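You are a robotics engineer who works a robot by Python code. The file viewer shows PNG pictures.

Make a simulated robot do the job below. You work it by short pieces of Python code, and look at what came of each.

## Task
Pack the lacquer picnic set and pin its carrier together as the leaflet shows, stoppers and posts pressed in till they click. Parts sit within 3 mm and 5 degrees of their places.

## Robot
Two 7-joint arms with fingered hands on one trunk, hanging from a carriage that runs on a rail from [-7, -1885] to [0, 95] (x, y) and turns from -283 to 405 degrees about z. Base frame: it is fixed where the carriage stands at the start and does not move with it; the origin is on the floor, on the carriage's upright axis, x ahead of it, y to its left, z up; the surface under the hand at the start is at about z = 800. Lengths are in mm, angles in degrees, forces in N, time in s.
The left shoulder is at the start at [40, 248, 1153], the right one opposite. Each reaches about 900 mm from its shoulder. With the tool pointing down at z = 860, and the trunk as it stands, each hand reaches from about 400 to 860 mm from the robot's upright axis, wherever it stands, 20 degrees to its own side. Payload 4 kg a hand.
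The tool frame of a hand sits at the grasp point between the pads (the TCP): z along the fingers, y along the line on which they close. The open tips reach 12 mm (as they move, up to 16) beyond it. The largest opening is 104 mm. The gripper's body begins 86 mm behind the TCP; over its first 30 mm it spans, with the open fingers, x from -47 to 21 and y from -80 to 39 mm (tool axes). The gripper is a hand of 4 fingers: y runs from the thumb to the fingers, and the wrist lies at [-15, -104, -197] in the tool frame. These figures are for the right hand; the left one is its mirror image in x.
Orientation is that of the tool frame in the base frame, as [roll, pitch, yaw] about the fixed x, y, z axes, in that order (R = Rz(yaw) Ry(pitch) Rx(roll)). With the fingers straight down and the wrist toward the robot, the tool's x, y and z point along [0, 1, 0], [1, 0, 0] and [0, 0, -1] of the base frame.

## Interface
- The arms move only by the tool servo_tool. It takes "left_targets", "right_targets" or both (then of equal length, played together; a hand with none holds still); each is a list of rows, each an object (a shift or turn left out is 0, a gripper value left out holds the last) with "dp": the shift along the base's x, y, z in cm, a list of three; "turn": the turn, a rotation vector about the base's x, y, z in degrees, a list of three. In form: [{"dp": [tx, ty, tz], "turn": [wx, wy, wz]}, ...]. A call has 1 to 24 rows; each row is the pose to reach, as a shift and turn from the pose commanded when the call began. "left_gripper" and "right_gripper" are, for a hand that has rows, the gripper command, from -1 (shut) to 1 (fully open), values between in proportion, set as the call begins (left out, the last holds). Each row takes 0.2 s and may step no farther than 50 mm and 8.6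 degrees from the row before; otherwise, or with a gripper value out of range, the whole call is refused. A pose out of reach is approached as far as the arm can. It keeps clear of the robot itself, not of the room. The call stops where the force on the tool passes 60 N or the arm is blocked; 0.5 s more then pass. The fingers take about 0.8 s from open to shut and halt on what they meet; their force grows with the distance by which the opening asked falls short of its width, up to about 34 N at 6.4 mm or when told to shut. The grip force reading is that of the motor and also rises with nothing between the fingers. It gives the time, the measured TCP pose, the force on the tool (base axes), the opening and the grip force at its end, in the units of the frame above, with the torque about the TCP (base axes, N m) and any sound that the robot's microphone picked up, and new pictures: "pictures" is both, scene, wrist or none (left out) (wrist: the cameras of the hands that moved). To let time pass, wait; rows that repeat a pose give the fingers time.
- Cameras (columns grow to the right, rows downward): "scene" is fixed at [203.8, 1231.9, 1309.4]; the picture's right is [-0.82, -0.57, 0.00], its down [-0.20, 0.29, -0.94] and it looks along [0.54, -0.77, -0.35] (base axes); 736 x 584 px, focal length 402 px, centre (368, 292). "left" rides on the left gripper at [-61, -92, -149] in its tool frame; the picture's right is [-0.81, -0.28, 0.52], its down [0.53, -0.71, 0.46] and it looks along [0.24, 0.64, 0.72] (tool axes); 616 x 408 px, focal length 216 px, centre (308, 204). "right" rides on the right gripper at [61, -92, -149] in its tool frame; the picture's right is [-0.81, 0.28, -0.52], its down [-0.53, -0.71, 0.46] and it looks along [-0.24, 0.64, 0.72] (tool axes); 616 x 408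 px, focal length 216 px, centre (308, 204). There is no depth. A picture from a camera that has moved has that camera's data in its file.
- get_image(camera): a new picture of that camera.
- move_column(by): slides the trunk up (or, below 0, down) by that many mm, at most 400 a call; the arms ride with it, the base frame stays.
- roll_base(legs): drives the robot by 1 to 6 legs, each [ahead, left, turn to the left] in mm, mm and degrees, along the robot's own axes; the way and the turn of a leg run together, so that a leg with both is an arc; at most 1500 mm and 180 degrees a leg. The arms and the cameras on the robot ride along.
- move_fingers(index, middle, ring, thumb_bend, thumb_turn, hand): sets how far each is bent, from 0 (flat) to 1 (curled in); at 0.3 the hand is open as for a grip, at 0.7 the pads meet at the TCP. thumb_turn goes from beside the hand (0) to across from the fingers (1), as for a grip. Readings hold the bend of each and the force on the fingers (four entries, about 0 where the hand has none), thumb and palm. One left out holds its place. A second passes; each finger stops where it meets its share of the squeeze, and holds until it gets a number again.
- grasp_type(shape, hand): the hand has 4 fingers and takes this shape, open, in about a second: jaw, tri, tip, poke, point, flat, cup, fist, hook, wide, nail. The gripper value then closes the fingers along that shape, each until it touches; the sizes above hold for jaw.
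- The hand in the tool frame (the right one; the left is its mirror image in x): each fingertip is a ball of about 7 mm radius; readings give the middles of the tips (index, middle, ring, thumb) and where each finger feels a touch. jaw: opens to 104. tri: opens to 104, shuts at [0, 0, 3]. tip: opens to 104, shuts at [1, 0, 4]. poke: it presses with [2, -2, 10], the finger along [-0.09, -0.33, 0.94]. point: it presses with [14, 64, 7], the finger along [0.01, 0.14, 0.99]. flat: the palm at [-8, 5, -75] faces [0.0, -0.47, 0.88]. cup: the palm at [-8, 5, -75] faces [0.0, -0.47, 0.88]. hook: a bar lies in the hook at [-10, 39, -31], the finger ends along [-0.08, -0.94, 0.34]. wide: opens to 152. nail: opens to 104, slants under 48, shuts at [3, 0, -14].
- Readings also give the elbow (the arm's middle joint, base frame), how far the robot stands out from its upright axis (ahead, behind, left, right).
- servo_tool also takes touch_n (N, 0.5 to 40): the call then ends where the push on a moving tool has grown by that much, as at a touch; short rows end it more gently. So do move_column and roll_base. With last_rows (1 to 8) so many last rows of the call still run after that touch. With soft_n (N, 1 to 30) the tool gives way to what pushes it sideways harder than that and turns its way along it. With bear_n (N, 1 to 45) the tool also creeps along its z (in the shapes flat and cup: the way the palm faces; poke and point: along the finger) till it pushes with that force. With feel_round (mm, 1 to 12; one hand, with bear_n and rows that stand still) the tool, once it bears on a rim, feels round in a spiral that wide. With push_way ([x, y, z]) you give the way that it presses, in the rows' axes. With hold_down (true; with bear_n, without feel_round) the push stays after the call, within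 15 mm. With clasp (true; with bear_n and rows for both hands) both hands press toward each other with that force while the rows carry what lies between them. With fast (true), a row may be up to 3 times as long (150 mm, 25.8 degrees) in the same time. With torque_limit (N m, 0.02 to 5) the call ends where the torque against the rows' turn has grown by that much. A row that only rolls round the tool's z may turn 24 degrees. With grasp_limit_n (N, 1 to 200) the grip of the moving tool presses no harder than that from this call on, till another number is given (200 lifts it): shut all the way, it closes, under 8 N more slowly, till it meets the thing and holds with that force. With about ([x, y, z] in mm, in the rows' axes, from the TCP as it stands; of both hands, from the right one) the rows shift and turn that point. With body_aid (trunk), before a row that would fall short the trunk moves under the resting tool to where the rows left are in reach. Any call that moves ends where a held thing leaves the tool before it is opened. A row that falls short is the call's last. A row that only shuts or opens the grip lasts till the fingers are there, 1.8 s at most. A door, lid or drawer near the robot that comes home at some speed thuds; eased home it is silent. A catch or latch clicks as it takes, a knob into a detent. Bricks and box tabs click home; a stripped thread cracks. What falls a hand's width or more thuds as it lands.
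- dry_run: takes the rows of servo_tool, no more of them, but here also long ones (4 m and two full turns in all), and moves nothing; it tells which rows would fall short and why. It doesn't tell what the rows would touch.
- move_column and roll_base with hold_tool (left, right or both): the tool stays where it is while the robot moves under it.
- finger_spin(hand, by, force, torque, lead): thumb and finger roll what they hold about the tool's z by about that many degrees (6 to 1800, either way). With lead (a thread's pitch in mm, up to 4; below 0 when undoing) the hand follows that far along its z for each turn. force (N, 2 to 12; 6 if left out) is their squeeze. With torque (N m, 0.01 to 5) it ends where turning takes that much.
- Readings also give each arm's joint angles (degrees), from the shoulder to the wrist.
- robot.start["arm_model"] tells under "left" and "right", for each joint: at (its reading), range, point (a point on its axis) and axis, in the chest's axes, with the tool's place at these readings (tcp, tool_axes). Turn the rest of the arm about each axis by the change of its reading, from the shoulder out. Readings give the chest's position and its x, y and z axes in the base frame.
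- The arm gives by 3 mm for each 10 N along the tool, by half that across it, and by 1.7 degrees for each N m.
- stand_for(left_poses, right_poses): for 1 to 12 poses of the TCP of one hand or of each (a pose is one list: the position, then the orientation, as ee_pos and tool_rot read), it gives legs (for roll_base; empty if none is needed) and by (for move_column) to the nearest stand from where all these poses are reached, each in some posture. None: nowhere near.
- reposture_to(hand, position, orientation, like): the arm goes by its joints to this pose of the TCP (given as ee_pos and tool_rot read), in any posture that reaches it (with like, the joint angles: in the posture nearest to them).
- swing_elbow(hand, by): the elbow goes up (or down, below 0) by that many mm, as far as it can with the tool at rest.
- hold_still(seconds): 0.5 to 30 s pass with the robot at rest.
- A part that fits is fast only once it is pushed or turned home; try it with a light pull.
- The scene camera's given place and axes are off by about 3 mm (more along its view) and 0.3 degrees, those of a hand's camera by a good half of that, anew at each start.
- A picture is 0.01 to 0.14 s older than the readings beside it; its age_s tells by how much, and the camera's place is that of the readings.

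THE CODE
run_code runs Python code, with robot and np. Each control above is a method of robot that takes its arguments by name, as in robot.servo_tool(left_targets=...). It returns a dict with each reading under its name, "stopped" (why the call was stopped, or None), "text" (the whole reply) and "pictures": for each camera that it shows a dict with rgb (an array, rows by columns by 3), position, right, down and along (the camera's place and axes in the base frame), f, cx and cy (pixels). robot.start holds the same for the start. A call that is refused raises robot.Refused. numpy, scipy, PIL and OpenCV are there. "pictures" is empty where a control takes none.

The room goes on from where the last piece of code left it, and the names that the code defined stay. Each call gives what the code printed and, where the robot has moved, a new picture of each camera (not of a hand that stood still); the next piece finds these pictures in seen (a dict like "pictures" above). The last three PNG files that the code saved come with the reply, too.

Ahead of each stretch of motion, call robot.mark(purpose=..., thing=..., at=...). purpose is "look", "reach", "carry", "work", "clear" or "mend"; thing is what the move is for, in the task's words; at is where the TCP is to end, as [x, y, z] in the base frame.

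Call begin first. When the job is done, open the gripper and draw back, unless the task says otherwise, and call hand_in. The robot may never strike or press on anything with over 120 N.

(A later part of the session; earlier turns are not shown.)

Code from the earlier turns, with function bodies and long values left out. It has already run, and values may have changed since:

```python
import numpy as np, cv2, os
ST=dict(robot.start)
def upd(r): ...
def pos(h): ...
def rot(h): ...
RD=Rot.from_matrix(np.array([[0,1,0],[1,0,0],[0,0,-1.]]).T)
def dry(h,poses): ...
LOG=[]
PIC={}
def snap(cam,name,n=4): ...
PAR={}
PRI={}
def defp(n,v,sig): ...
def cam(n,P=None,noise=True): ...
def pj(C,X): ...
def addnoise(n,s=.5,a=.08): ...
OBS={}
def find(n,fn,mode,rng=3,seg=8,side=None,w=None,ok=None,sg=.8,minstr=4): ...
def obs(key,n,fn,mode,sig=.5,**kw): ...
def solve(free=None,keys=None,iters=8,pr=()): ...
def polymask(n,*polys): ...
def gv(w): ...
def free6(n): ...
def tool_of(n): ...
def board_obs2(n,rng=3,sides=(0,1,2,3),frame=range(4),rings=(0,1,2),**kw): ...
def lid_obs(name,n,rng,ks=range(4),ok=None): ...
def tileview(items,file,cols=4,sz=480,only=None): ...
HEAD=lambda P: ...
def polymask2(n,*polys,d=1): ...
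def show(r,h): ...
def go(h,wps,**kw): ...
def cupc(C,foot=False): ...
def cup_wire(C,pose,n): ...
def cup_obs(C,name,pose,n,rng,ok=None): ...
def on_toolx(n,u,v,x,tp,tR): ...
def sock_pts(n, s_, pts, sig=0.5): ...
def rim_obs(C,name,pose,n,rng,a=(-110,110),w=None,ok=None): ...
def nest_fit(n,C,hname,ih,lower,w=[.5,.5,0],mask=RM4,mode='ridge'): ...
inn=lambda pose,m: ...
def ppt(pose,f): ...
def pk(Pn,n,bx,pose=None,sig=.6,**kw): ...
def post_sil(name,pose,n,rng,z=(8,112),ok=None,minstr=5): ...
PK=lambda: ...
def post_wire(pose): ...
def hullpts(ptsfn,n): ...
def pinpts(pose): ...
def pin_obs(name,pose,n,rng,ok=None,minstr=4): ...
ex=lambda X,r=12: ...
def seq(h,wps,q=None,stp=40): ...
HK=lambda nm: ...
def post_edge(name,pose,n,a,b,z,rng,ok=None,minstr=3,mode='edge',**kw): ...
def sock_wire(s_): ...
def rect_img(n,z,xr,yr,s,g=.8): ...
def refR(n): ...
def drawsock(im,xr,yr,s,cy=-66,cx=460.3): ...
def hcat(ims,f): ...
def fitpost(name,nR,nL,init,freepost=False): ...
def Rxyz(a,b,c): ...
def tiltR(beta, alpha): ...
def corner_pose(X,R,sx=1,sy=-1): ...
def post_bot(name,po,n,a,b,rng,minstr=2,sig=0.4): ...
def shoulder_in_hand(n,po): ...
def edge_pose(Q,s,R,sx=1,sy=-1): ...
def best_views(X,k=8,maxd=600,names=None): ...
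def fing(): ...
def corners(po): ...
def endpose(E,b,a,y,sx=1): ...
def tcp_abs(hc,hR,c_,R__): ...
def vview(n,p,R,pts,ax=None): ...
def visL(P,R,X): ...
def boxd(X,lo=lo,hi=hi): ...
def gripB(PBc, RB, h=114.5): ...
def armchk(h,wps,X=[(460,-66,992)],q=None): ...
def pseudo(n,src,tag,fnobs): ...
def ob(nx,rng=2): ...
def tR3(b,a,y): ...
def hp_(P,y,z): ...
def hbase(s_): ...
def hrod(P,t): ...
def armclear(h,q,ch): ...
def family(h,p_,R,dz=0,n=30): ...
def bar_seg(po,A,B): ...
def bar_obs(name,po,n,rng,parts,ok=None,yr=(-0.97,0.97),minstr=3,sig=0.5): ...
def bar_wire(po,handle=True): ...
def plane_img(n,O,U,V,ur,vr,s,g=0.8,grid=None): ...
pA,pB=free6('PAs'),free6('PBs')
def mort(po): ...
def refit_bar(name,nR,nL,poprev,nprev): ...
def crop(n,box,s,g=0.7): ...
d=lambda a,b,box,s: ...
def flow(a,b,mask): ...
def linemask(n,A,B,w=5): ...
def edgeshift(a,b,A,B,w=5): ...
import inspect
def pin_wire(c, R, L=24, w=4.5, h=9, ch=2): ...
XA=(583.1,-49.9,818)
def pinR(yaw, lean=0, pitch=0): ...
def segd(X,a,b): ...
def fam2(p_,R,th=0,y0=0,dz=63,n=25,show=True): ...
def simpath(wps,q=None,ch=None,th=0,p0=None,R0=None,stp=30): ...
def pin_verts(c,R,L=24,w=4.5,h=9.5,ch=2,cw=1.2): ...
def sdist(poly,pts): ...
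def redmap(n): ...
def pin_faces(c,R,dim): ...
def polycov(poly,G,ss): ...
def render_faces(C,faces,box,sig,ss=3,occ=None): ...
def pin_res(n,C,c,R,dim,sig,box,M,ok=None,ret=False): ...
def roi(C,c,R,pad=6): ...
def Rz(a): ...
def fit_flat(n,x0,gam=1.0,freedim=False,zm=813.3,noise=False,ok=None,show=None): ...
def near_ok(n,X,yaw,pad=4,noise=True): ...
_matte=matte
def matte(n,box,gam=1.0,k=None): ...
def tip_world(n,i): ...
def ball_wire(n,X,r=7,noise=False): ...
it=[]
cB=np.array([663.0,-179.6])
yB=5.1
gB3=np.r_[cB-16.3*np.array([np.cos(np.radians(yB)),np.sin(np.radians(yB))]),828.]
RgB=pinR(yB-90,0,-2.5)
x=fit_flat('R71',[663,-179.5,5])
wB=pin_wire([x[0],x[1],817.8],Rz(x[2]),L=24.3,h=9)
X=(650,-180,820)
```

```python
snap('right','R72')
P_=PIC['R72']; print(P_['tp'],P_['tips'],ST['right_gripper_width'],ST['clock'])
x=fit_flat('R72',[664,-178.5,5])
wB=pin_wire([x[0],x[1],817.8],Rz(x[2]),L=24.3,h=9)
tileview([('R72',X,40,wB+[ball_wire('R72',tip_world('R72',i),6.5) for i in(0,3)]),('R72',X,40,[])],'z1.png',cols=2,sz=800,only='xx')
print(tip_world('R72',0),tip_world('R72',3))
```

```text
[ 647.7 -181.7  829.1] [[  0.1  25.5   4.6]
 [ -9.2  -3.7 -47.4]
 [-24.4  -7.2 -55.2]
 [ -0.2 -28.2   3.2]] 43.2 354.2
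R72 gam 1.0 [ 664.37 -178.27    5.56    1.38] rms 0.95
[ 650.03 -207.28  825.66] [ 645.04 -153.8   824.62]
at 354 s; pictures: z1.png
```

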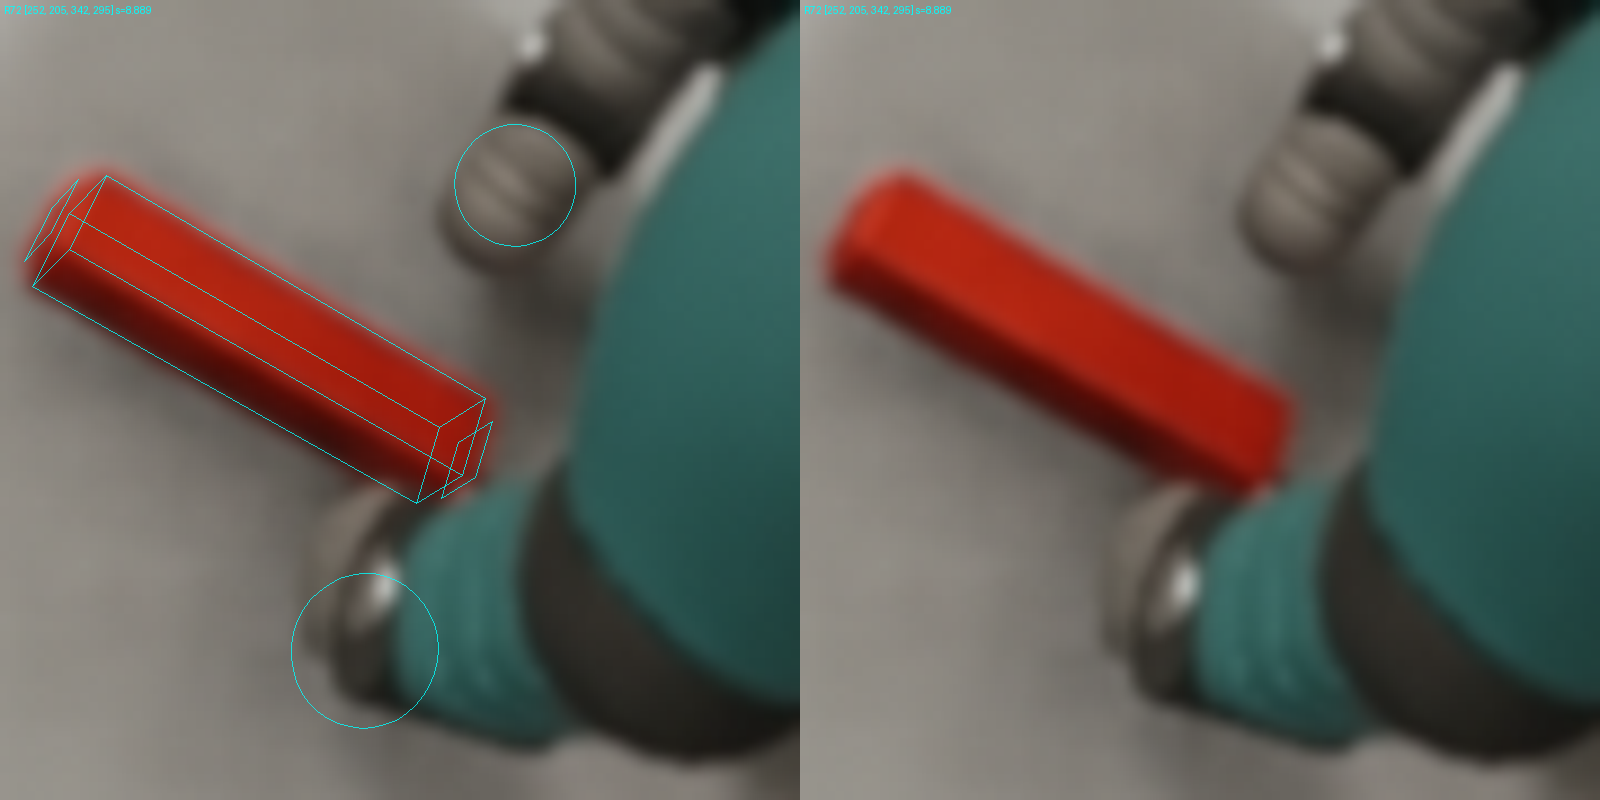

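```python
p=pos('right')
r=go('right',[(p+[0.3,1.0,-2],rot('right')),(p+[0.3,1.0,-9],rot('right'))],step=1.2,touch_n=2,ease=False)
snap('right','R73')
print(ST['right_fingertips'],ST['right_finger forces'],ST.get('right_touch'))
x=fit_flat('R73',[664,-178.5,5],ok=lambda box:(np.arange(box[0],box[2])[None,:]<pj(cam('R73',noise=False),np.array([655,-179,818.]))[0])&np.ones((box[3]-box[1],1),bool))
wB=pin_wire([x[0],x[1],817.8],Rz(x[2]),L=24.3,h=9)
tileview([('R73',X,40,wB+[ball_wire('R73',tip_world('R73',i),6.5) for i in(0,3)]),('R73',X,40,[])],'z1.png',cols=2,sz=800,only='xx')
print(tip_world('R73',0),tip_world('R73',3))
```

```text
right pos [ 648.1 -180.9  825.5] rot [ -2.09  -1.95 -85.08] F [-0.1, -0.2, 0.2] T [0.02, 0.0, 0.01] w 22.9 ff [0.0, 0.0, 0.0, 0.1, 0.3, 0.1] stop stopped in row 6 (right hand): the force on the tool changed by as much as was asked; the commanded pose now lies on the row's line, as far along as the tool got t 356.2
   > right_touch: [-, -, -, [2.6, -22.1, 12.2]]
[[0.7, 18.1, 4.3], [-9.2, -3.7, -47.4], [-24.4, -7.2, -55.2], [0.5, -19.4, 2.8]] [0.0, 0.0, 0.0, 0.1, 0.3, 0.1] [None, None, None, [2.6, -22.1, 12.2]]
R73 gam 1.0 [ 664.47 -178.74    5.8     1.39] rms 0.92
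[ 650.35 -199.05  822.02] [ 646.94 -161.68  821.82]
at 356 s; pictures: scene, right, z1.png
```

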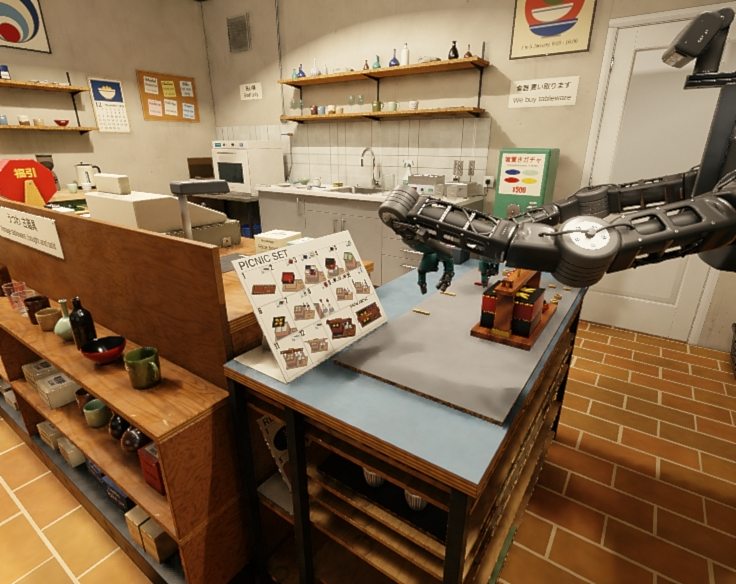

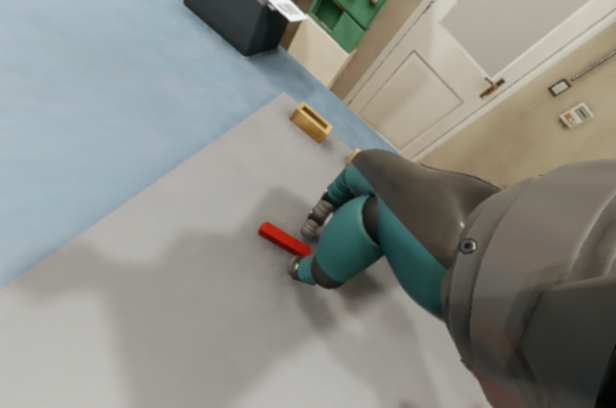

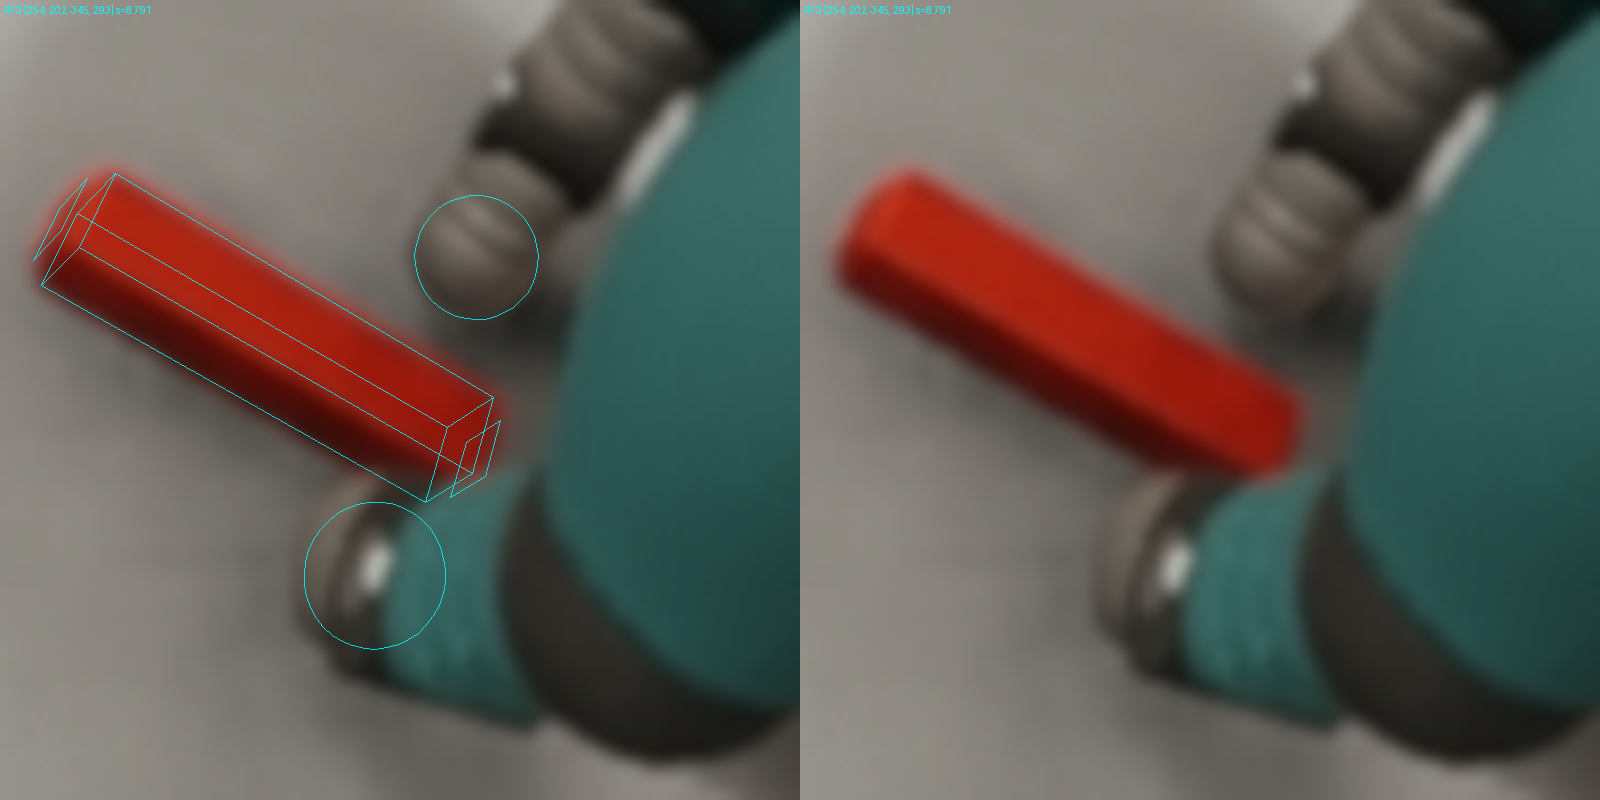

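```python
rows=[{'dp':[0,0,-0.07]}]*4
r=robot.servo_tool(right_targets=rows,right_gripper=-1,grasp_limit_n=6); upd(r); LOG.append(r)
print(r['stopped'],r.get('heard'),pos('right'),ST['right_gripper_width'],ST['right_grip_force'],ST['right_finger forces'],ST['right_fingertips'],r.get('right_touch'),r.get('right_mean force'),ST['clock'])
snap('right','R74')
tileview([('R74',X,40,wB+[ball_wire('R74',tip_world('R74',i),6.5) for i in(0,3)]),('R74',X,40,[])],'z1.png',cols=2,sz=800,only='xx')
```

```text
None None [ 647.  -181.   825.4] 4.7 6.3 [6.0, 0.0, 0.1, 0.1, 7.7, 0.1] [[0.5, 7.5, 3.9], [-9.3, -3.8, -54.5], [-25.0, -7.4, -62.9], [-0.4, -12.0, 2.5]] [[1.0, 3.1, 3.8], None, None, [1.1, -9.1, 5.3]] [-0.19, 0.68, 1.76] 358.1
at 358 s; pictures: scene, right, z1.png
```

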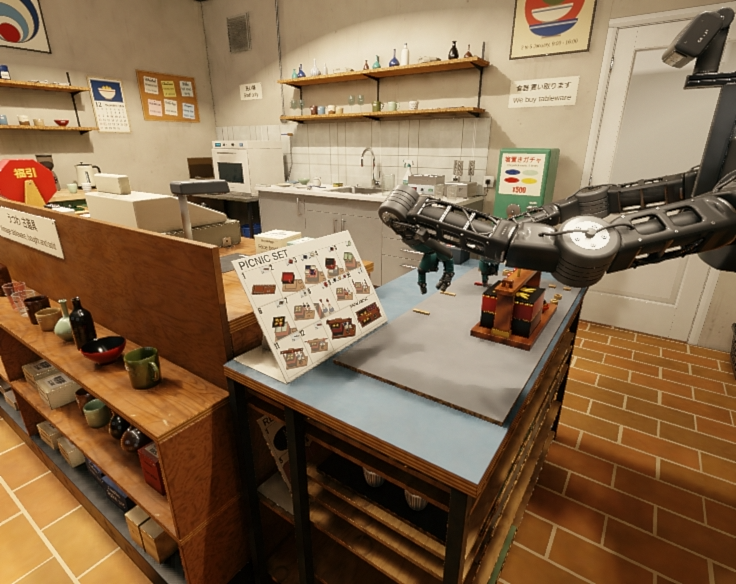

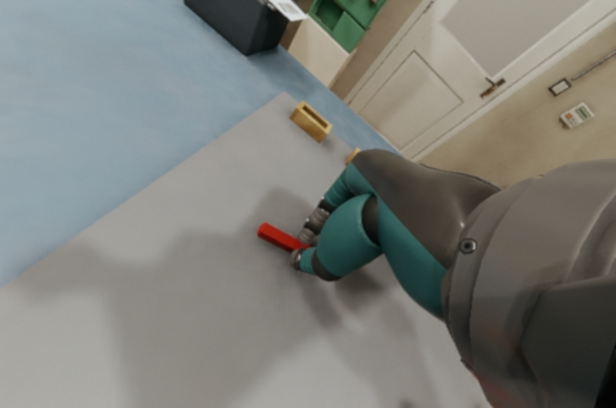

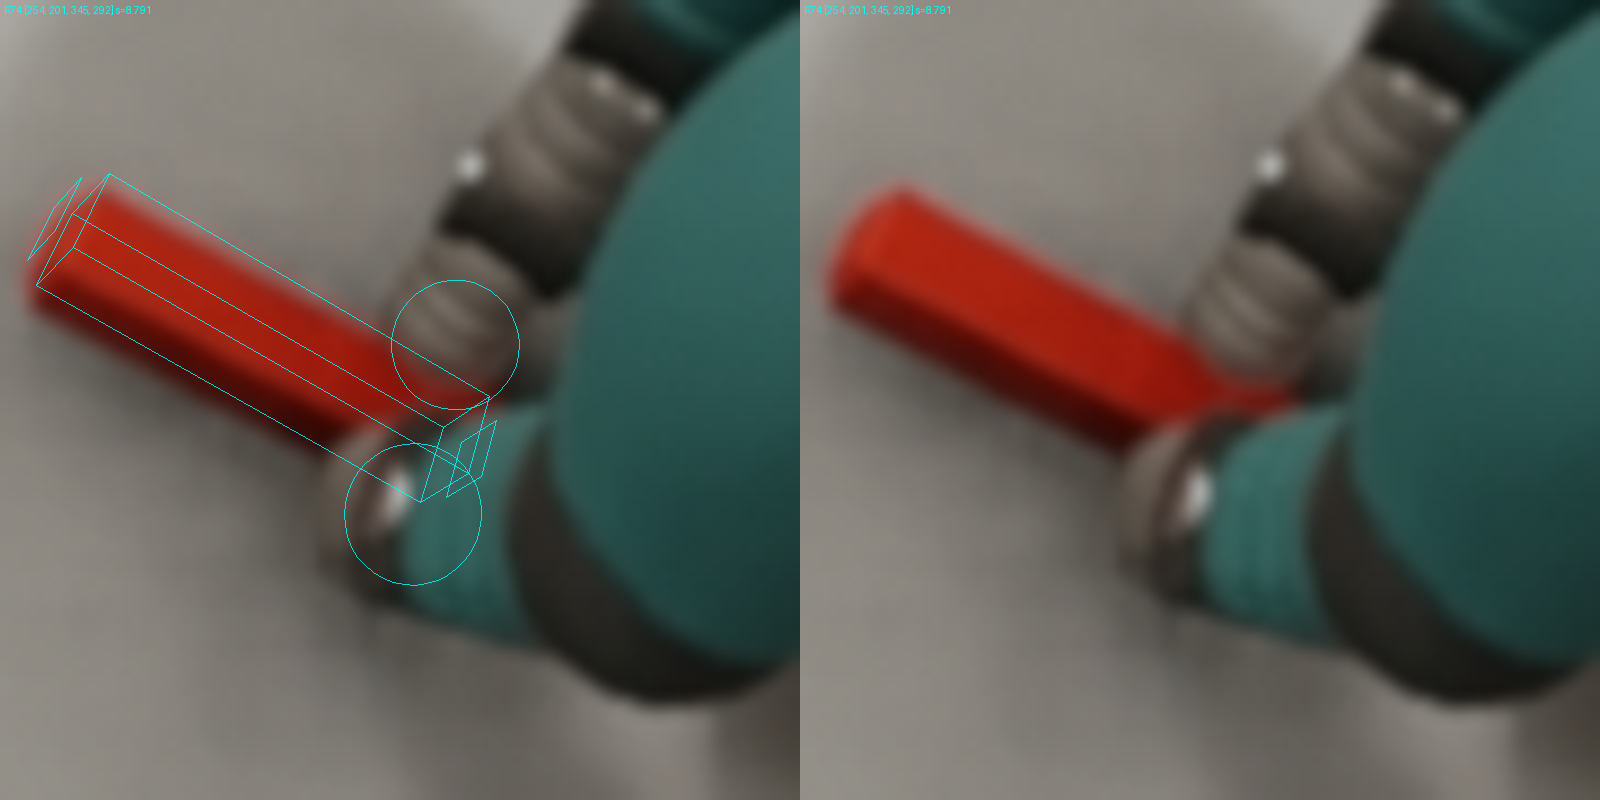

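```python
robot.mark(purpose="carry",thing="pin",at=[460.3,217.,982.])
p=pos('right')
r=go('right',[(p+[0,0,32],rot('right'))],step=8)
snap('right','R75')
print(ST['right_fingertips'],ST['right_finger forces'])
from PIL import ImageChops
box=(240,205,340,285)
hcat([crop('R74',box,8),crop('R75',box,8)],'z1.png')
```

```text
right pos [ 648.1 -180.4  856.5] rot [ -2.17  -2.04 -85.08] F [-0.4, -0.2, 0.0] T [0.0, -0.02, -0.01] w 4.6 ff [6.2, 0.0, 0.1, 0.0, 6.2, 0.0] stop None t 359.5
   > right_touch: [[1.3, 3.3, 4.0], -, -, [-0.2, -5.4, 3.5]]
[[0.5, 7.5, 3.9], [-8.2, -1.9, -59.7], [-24.8, -4.4, -66.3], [-0.4, -12.0, 2.5]] [6.2, 0.0, 0.1, 0.0, 6.2, 0.0]
at 360 s; pictures: scene, right, z1.png
```

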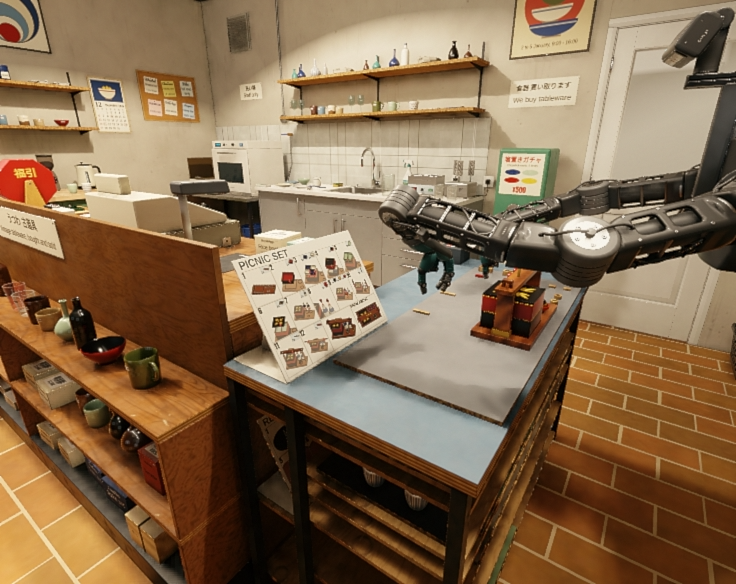

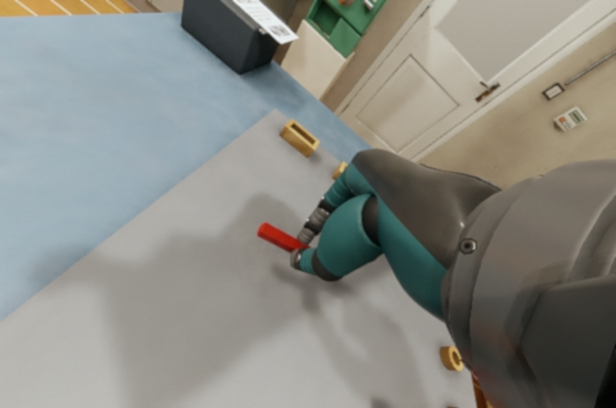

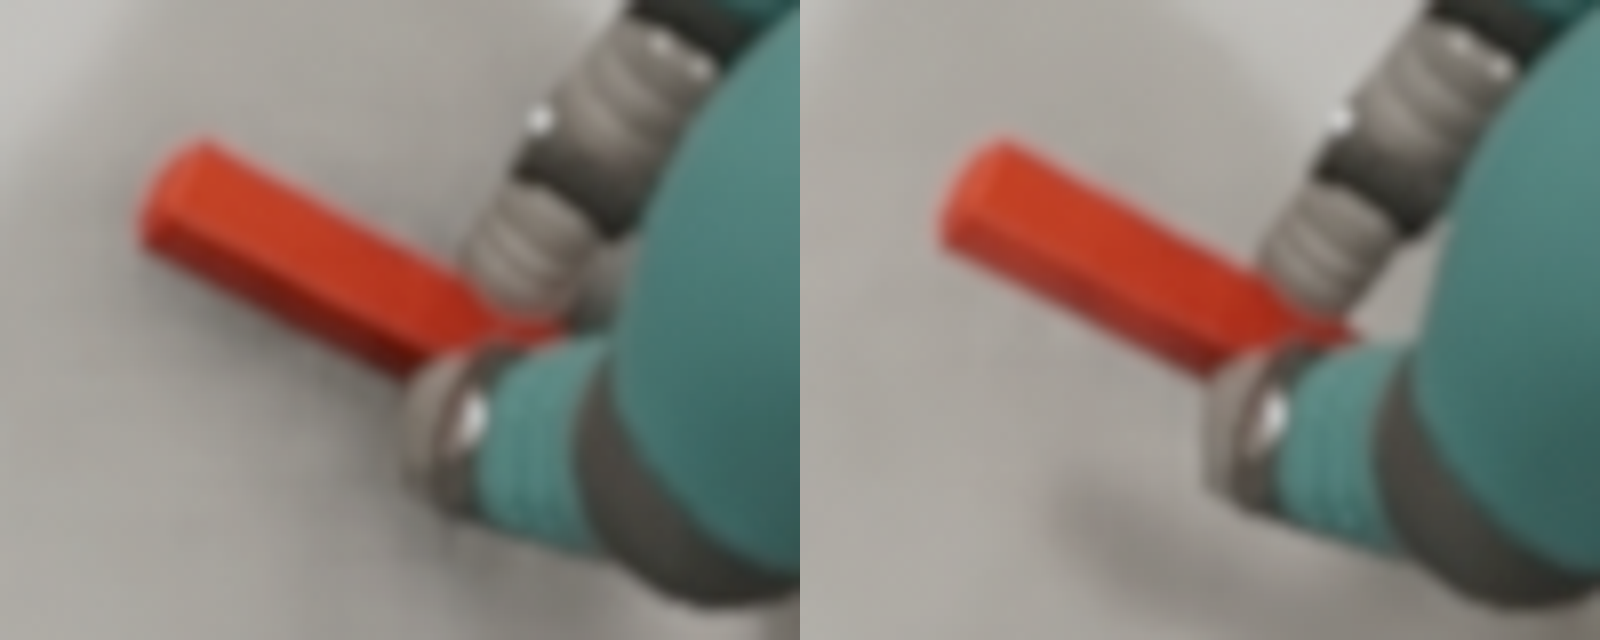

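```python
def fing_ok(n,pad=2.5):
    # pixels on the free side of the fingers (tool x > 9)
    def f(box):
        P_=PIC[n]; C=cam(n,noise=False)
        G=np.stack(np.meshgrid(np.arange(box[0],box[2])+.5,np.arange(box[1],box[3])+.5),-1)
        a=pj(C,P_['tp']+P_['tR'].apply([12,-12,4.])); b=pj(C,P_['tp']+P_['tR'].apply([12,12,4.])); s=pj(C,P_['tp']+P_['tR'].apply([40,0,4.]))
        nr=np.array([b[1]-a[1],a[0]-b[0]]); nr/=np.linalg.norm(nr); nr*=np.sign((s-a)@nr)
        return (G-a)@nr>0
    return f
x=fit_flat('R74',[663.5,-177.5,5.5],zm=812.9,ok=fing_ok('R74'),show='z1.png')
P_=PIC['R74']
pcB=P_['tR'].inv().apply(np.array([x[0],x[1],812.9+4.5])-P_['tp']); pRB=P_['tR'].inv()*Rz(x[2])
print('in hand centre',pcB,'axis',pRB.apply([1,0,0]),'up',pRB.apply([0,0,1]),'front',pcB+pRB.apply([24.3,0,0]),'rear',pcB-pRB.apply([24.3,0,0]))
def pin_tcp(pc,pR,c,R):
    tR=R*pR.inv(); return np.array(c,float)-tR.apply(pc),tR
RY=Rz(90)
pPre,RPre=pin_tcp(pcB,pRB,[460.3,226.7-9-24.3,973+1.3+8],RY)
print(pPre,(RPre*RD.inv()).as_rotvec(degrees=True))
wps=[(np.array([640,-160,955.]),pinR(-72,0,-2.5)),(np.array([585,50,1025.]),pinR(-25,0,-2.5)),(np.array([490,170,1022.]),RPre),(pPre,RPre)]
print(dry('right',wps)); simpath(wps)
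```

```text
R74 gam 1.0 [ 663.77 -177.96    8.48    1.36] rms 0.87
in hand centre [17.   -1.94  7.86] axis [ 1.   -0.06 -0.01] up [-0.    0.05 -1.  ] front [41.26 -3.41  7.7 ] rear [-7.25 -0.47  8.01]
[460.83 176.36 990.3 ] [-0.28 -2.69 -3.48]
every row is in reach
right fingertips at the last pose, as now bent (base frame): [[469.0, 177.0, 987.0], [456.0, 168.0, 1049.0], [452.0, 152.0, 1056.0], [449.0, 177.0, 987.0]]
[ 640. -160.  955.] [  89.   18.  -98.   71.   59. -104.  123.] [ 358. -317. 1199.] [ 591.  -57. 1147.] axis dist 139 err [ 357.69 -316.87 1199.13]
[ 585.   50. 1025.] [ 95.   6. -95.  83.  57. -94. 101.] [ 364. -250. 1240.] [ 476.   84. 1217.] axis dist 185 err [ 364.16 -249.6  1239.88]
[ 490.  170. 1022.] [ 96.  -5. -95.  88.  56. -90.  97.] [ 359. -189. 1241.] [ 376.  163. 1214.] axis dist 213 err [ 358.73 -188.78 1240.61]
[461. 176. 990.] [ 93.  -6. -97.  91.  54. -91. 103.] [ 358. -181. 1226.] [ 347.  169. 1182.] axis dist 213 err [ 358.14 -180.87 1226.44]
at 360 s; pictures: scene, z1.png
```

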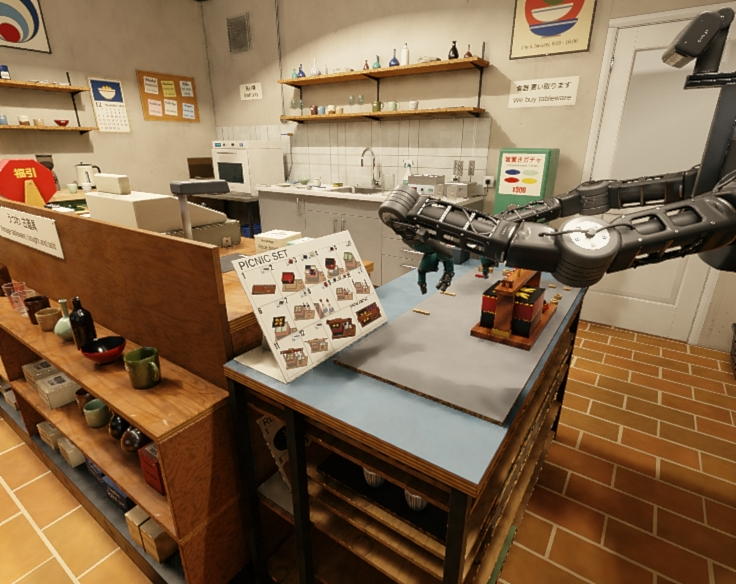

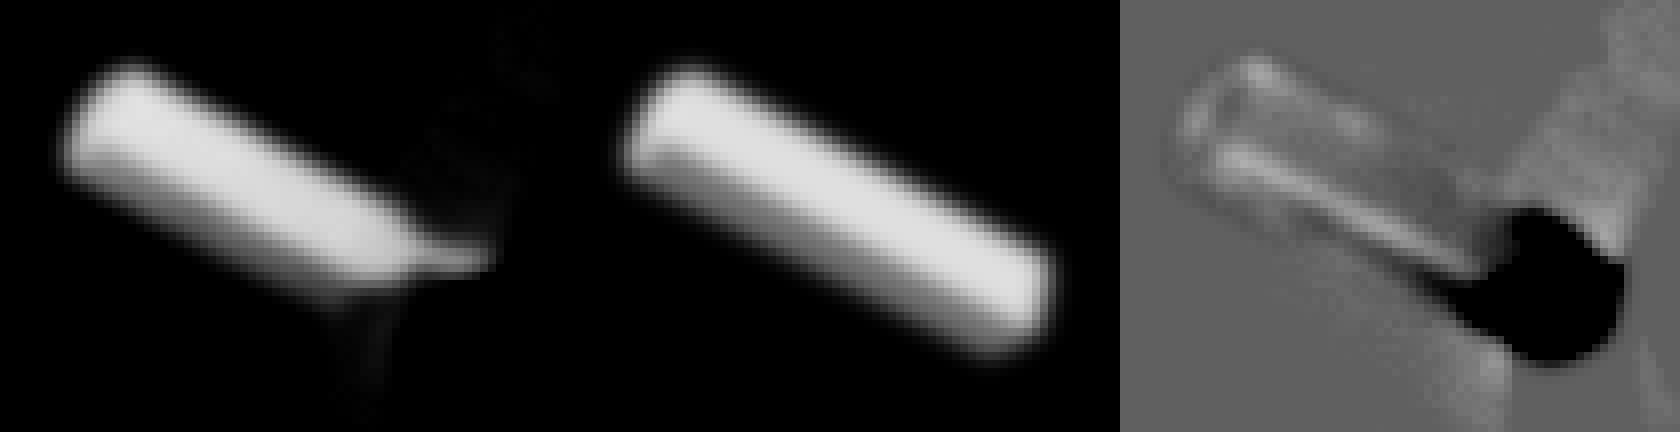

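```python
r=go('right',wps,step=32,astep=7,blend=35)
snap('right','R76'); snap('left','L96')
print(ST['right_fingertips'],ST['right_finger forces'],ST['right_elbow'])
def pin_world(n,pc,pR,noise=True):
    if noise and ('n_'+n) in PAR: t=tool_of(n)
    else: t=(PIC[n]['tp'],PIC[n]['tR'])
    return t[0]+t[1].apply(pc),t[1]*pR
c_,R_=pin_world('R76',pcB,pRB)
ex=pin_wire(c_,R_,L=24.3,h=9)+post_wire(pB)
XT=(460,212,980)
tileview([('R76',XT,48,ex),('L96',XT,48,ex),('R76',XT,48,[]),('L96',XT,48,[])],'z1.png',cols=2,sz=700,only='xx')
```

```text
right pos [461.4 176.1 990.5] rot [-0.07 -2.7  -3.1 ] F [0.6, -0.2, 0.0] T [-0.02, 0.01, -0.05] w 4.7 ff [6.2, 0.0, 0.0, 0.0, 6.3, 0.0] stop None t 363.6
   > right_touch: [[1.3, 3.8, 3.7], -, -, [0.0, -5.7, 3.0]]
[[0.5, 7.5, 3.9], [-8.2, -1.9, -59.7], [-24.8, -4.4, -66.3], [-0.4, -12.0, 2.5]] [6.2, 0.0, 0.0, 0.0, 6.3, 0.0] [360.2, -187.1, 1197.5]
at 364 s; pictures: scene, right, z1.png
```

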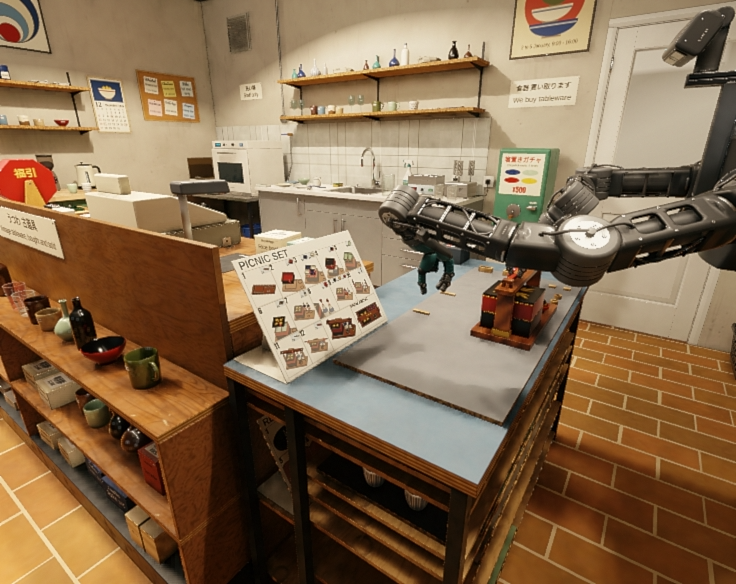

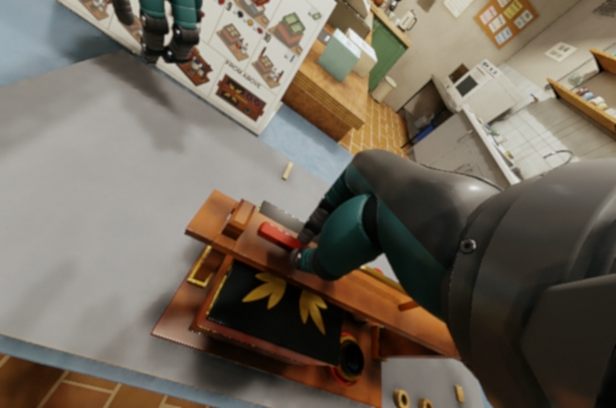

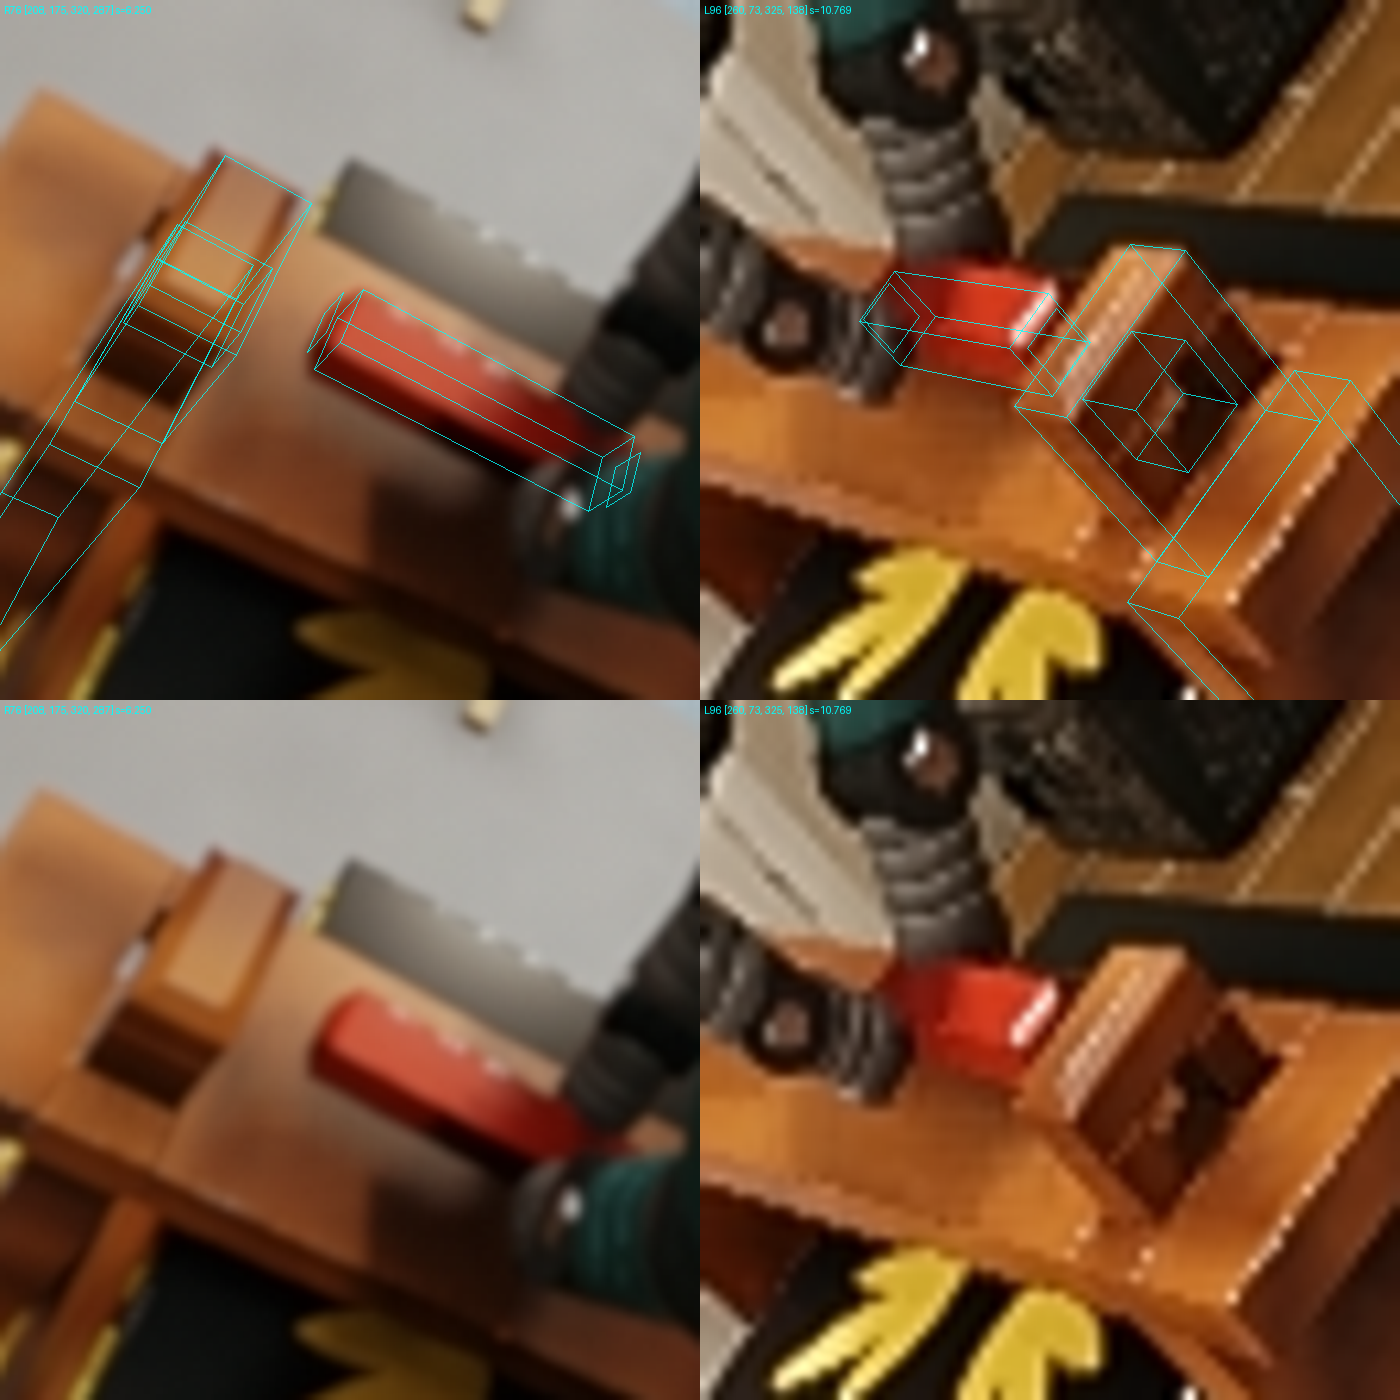

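```python
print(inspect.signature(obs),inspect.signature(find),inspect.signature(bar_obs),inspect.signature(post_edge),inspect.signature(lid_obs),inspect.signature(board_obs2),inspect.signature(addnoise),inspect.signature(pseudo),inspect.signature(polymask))
print(PAR['post'],PAR['bar'],PAR['phole'],PAR['hd'])
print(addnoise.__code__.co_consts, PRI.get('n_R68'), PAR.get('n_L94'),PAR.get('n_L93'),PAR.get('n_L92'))
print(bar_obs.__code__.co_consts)
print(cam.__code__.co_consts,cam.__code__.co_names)
print(PIC['L96']['tp'],PIC['L94']['tp'],PIC['L92']['tp'])
```

```text
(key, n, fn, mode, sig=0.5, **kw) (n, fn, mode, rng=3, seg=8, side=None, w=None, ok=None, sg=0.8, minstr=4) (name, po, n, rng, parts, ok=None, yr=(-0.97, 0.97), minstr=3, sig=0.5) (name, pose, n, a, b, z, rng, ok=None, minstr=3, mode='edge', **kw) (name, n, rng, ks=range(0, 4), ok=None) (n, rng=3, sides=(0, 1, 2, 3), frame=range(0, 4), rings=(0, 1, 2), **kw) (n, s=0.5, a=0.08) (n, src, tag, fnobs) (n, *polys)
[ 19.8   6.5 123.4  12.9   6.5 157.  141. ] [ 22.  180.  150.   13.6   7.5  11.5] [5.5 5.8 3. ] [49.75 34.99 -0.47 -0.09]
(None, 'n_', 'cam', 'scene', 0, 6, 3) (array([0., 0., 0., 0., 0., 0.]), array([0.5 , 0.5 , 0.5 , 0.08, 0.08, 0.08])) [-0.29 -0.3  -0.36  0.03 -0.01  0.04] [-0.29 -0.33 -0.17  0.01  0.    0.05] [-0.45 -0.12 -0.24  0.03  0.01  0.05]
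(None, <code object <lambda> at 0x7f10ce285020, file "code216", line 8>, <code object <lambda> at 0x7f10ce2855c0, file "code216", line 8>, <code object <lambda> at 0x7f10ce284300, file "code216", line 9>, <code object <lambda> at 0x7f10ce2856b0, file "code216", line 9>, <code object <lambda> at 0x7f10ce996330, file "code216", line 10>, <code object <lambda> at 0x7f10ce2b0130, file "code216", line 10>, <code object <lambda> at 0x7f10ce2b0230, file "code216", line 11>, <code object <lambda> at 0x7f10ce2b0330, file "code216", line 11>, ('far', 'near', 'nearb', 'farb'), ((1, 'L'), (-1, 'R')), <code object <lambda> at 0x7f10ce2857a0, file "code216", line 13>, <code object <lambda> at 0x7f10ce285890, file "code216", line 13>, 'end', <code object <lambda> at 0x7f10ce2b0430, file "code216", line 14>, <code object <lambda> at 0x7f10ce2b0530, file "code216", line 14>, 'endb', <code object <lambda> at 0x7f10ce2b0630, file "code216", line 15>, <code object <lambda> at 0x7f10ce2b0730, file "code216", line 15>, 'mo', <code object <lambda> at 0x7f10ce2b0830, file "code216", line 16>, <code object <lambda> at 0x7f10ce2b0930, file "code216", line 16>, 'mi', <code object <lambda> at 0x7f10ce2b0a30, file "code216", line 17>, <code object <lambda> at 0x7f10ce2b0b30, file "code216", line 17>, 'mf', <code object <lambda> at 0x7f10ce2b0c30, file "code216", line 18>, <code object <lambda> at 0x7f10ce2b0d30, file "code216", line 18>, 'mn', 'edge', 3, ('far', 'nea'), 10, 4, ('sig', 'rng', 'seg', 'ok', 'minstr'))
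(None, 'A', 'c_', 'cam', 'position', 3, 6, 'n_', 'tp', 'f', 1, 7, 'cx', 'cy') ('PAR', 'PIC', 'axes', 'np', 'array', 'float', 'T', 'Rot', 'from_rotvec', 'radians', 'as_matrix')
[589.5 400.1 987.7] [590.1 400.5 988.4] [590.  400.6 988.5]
at 364 s; pictures: none, as the robot has not moved
```

```python
def ledge(key,n,pose,a,b,rng=2.5,seg=5,minstr=2.5,sig=0.4,mode='edge',**kw):
    a=np.array(a,float); b=np.array(b,float)
    def fn(P,t):
        c,R=pose(P); t=np.asarray(t,float)
        return c+(a+t[...,None]*(b-a))@np.asarray(R).T
    obs(key,n,fn,mode,sig=sig,rng=rng,seg=seg,minstr=minstr,**kw)
defp('BS',[460.25,83.5,968.5,0,0,0],[0.7,1,0.5,0.1,0.3,0.3]); bS=free6('BS')
print(pB(PAR))
def tenon_R(nm,pose,n,sy):
    # right camera, looking from the near side
    z=157; zc=154
    ledge(nm+'tN',n,pose,(-9.9,-2.5,z),(-9.9,2.5,z),rng=1.8,seg=4)
    ledge(nm+'tO',n,pose,(-8,3.5,z),(6,3.5,z),rng=1.8)
    ledge(nm+'tI',n,pose,(-8,-3.5,z),(8,-3.5,z),rng=1.8)
    ledge(nm+'cI',n,pose,(-11,-6.5,zc),(11,-6.5,zc),rng=1.8)
    ledge(nm+'cF',n,pose,(12.9,-5,zc),(12.9,5,zc),rng=1.8,seg=4)
    ledge(nm+'cN',n,pose,(-12.9,-5,zc),(-12.9,5,zc),rng=1.8,seg=4)
    ledge(nm+'vO',n,pose,(-12.9,6.5,138),(-12.9,6.5,152),rng=1.8,seg=4)
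    ledge(nm+'vI',n,pose,(-12.9,-6.5,138),(-12.9,-6.5,152),rng=1.8,seg=4)
def barL_R(nm,n):
    ledge(nm+'far1',n,bS,(22,163,0),(22,178,0))
    ledge(nm+'end',n,bS,(-20,180,0),(20,180,0))
    ledge(nm+'near',n,bS,(-22,120,0),(-22,178,0),rng=2)
    ledge(nm+'nearb',n,bS,(-22,160,-11.5),(-22,178,-11.5),rng=2)
    ledge(nm+'far2',n,bS,(22,112,0),(22,138,0),rng=2)
addnoise('R76'); PRI['n_R76']=(np.zeros(6),np.array([1,1,1,.12,.12,.12]))
PAR['n_R76']=np.array([0,-1.,0,0,0,0])
for it in range(2):
    tenon_R('TB',pB,'R76',1); barL_R('BS','R76')
    solve(free=['n_R76','BS'],keys=[k for k in OBS if k[1]=='R76'])
    print(PAR['n_R76'],PAR['BS'])
tileview([('R76',(460,232,975),42,[])],'z1.png',cols=1,sz=1000)
```

```text
(array([460.3, 233.2, 833.3]), array([[1., 0., 0.],
       [0., 1., 0.],
       [0., 0., 1.]]))
Traceback (most recent call last):
  File "code284", line 30, in <module>
    solve(free=['n_R76','BS'],keys=[k for k in OBS if k[1]=='R76'])
    ~~~~~^^^^^^^^^^^^^^^^^^^^^^^^^^^^^^^^^^^^^^^^^^^^^^^^^^^^^^^^^^
  File "code8", line 73, in solve
    names=[n for n in PAR if any(n in dep[k] for k in keys) and (free is None or free(n))]
                                                                                 ~~~~^^^
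TypeError: 'list' object is not callable
at 364 s; pictures: none, as the robot has not moved
```

```python
def only(*ns): return lambda n: n in ns
for it in range(2):
    tenon_R('TB',pB,'R76',1); barL_R('BS','R76')
    solve(free=only('n_R76','BS'),keys=lambda k:k[1]=='R76')
    print(PAR['n_R76'],PAR['BS'])
tileview([('R76',(460,232,975),42,[])],'z1.png',cols=1,sz=1000)
```

```text
Traceback (most recent call last):
  File "code285", line 4, in <module>
    solve(free=only('n_R76','BS'),keys=lambda k:k[1]=='R76')
    ~~~~~^^^^^^^^^^^^^^^^^^^^^^^^^^^^^^^^^^^^^^^^^^^^^^^^^^^
  File "code8", line 70, in solve
    keys=list(keys or OBS); dep={}
TypeError: 'function' object is not iterable
at 364 s; pictures: none, as the robot has not moved
```

```python
def KS(*ns,pre=None): return [k for k in OBS if k[1] in ns and (pre is None or k[0].startswith(pre))]
for it in range(2):
    tenon_R('TB',pB,'R76',1); barL_R('BS','R76')
    solve(free=only('n_R76','BS'),keys=KS('R76'))
    print(PAR['n_R76'],PAR['BS'])
tileview([('R76',(460,232,975),42,[])],'z1.png',cols=1,sz=1000)
```

```text
bad [('TBvO', 'R76', 0.81, 0.81)]
[ 0.11 -1.33 -0.6  -0.01  0.06  0.01] [460.09  84.02 968.43  -0.02  -0.32   0.11]
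bad [('TBtO', 'R76', 1.19, 1.19)]
[ 0.23 -1.5  -0.8   0.    0.06 -0.  ] [460.15  83.83 968.39  -0.03  -0.29   0.11]
at 364 s; pictures: z1.png
```

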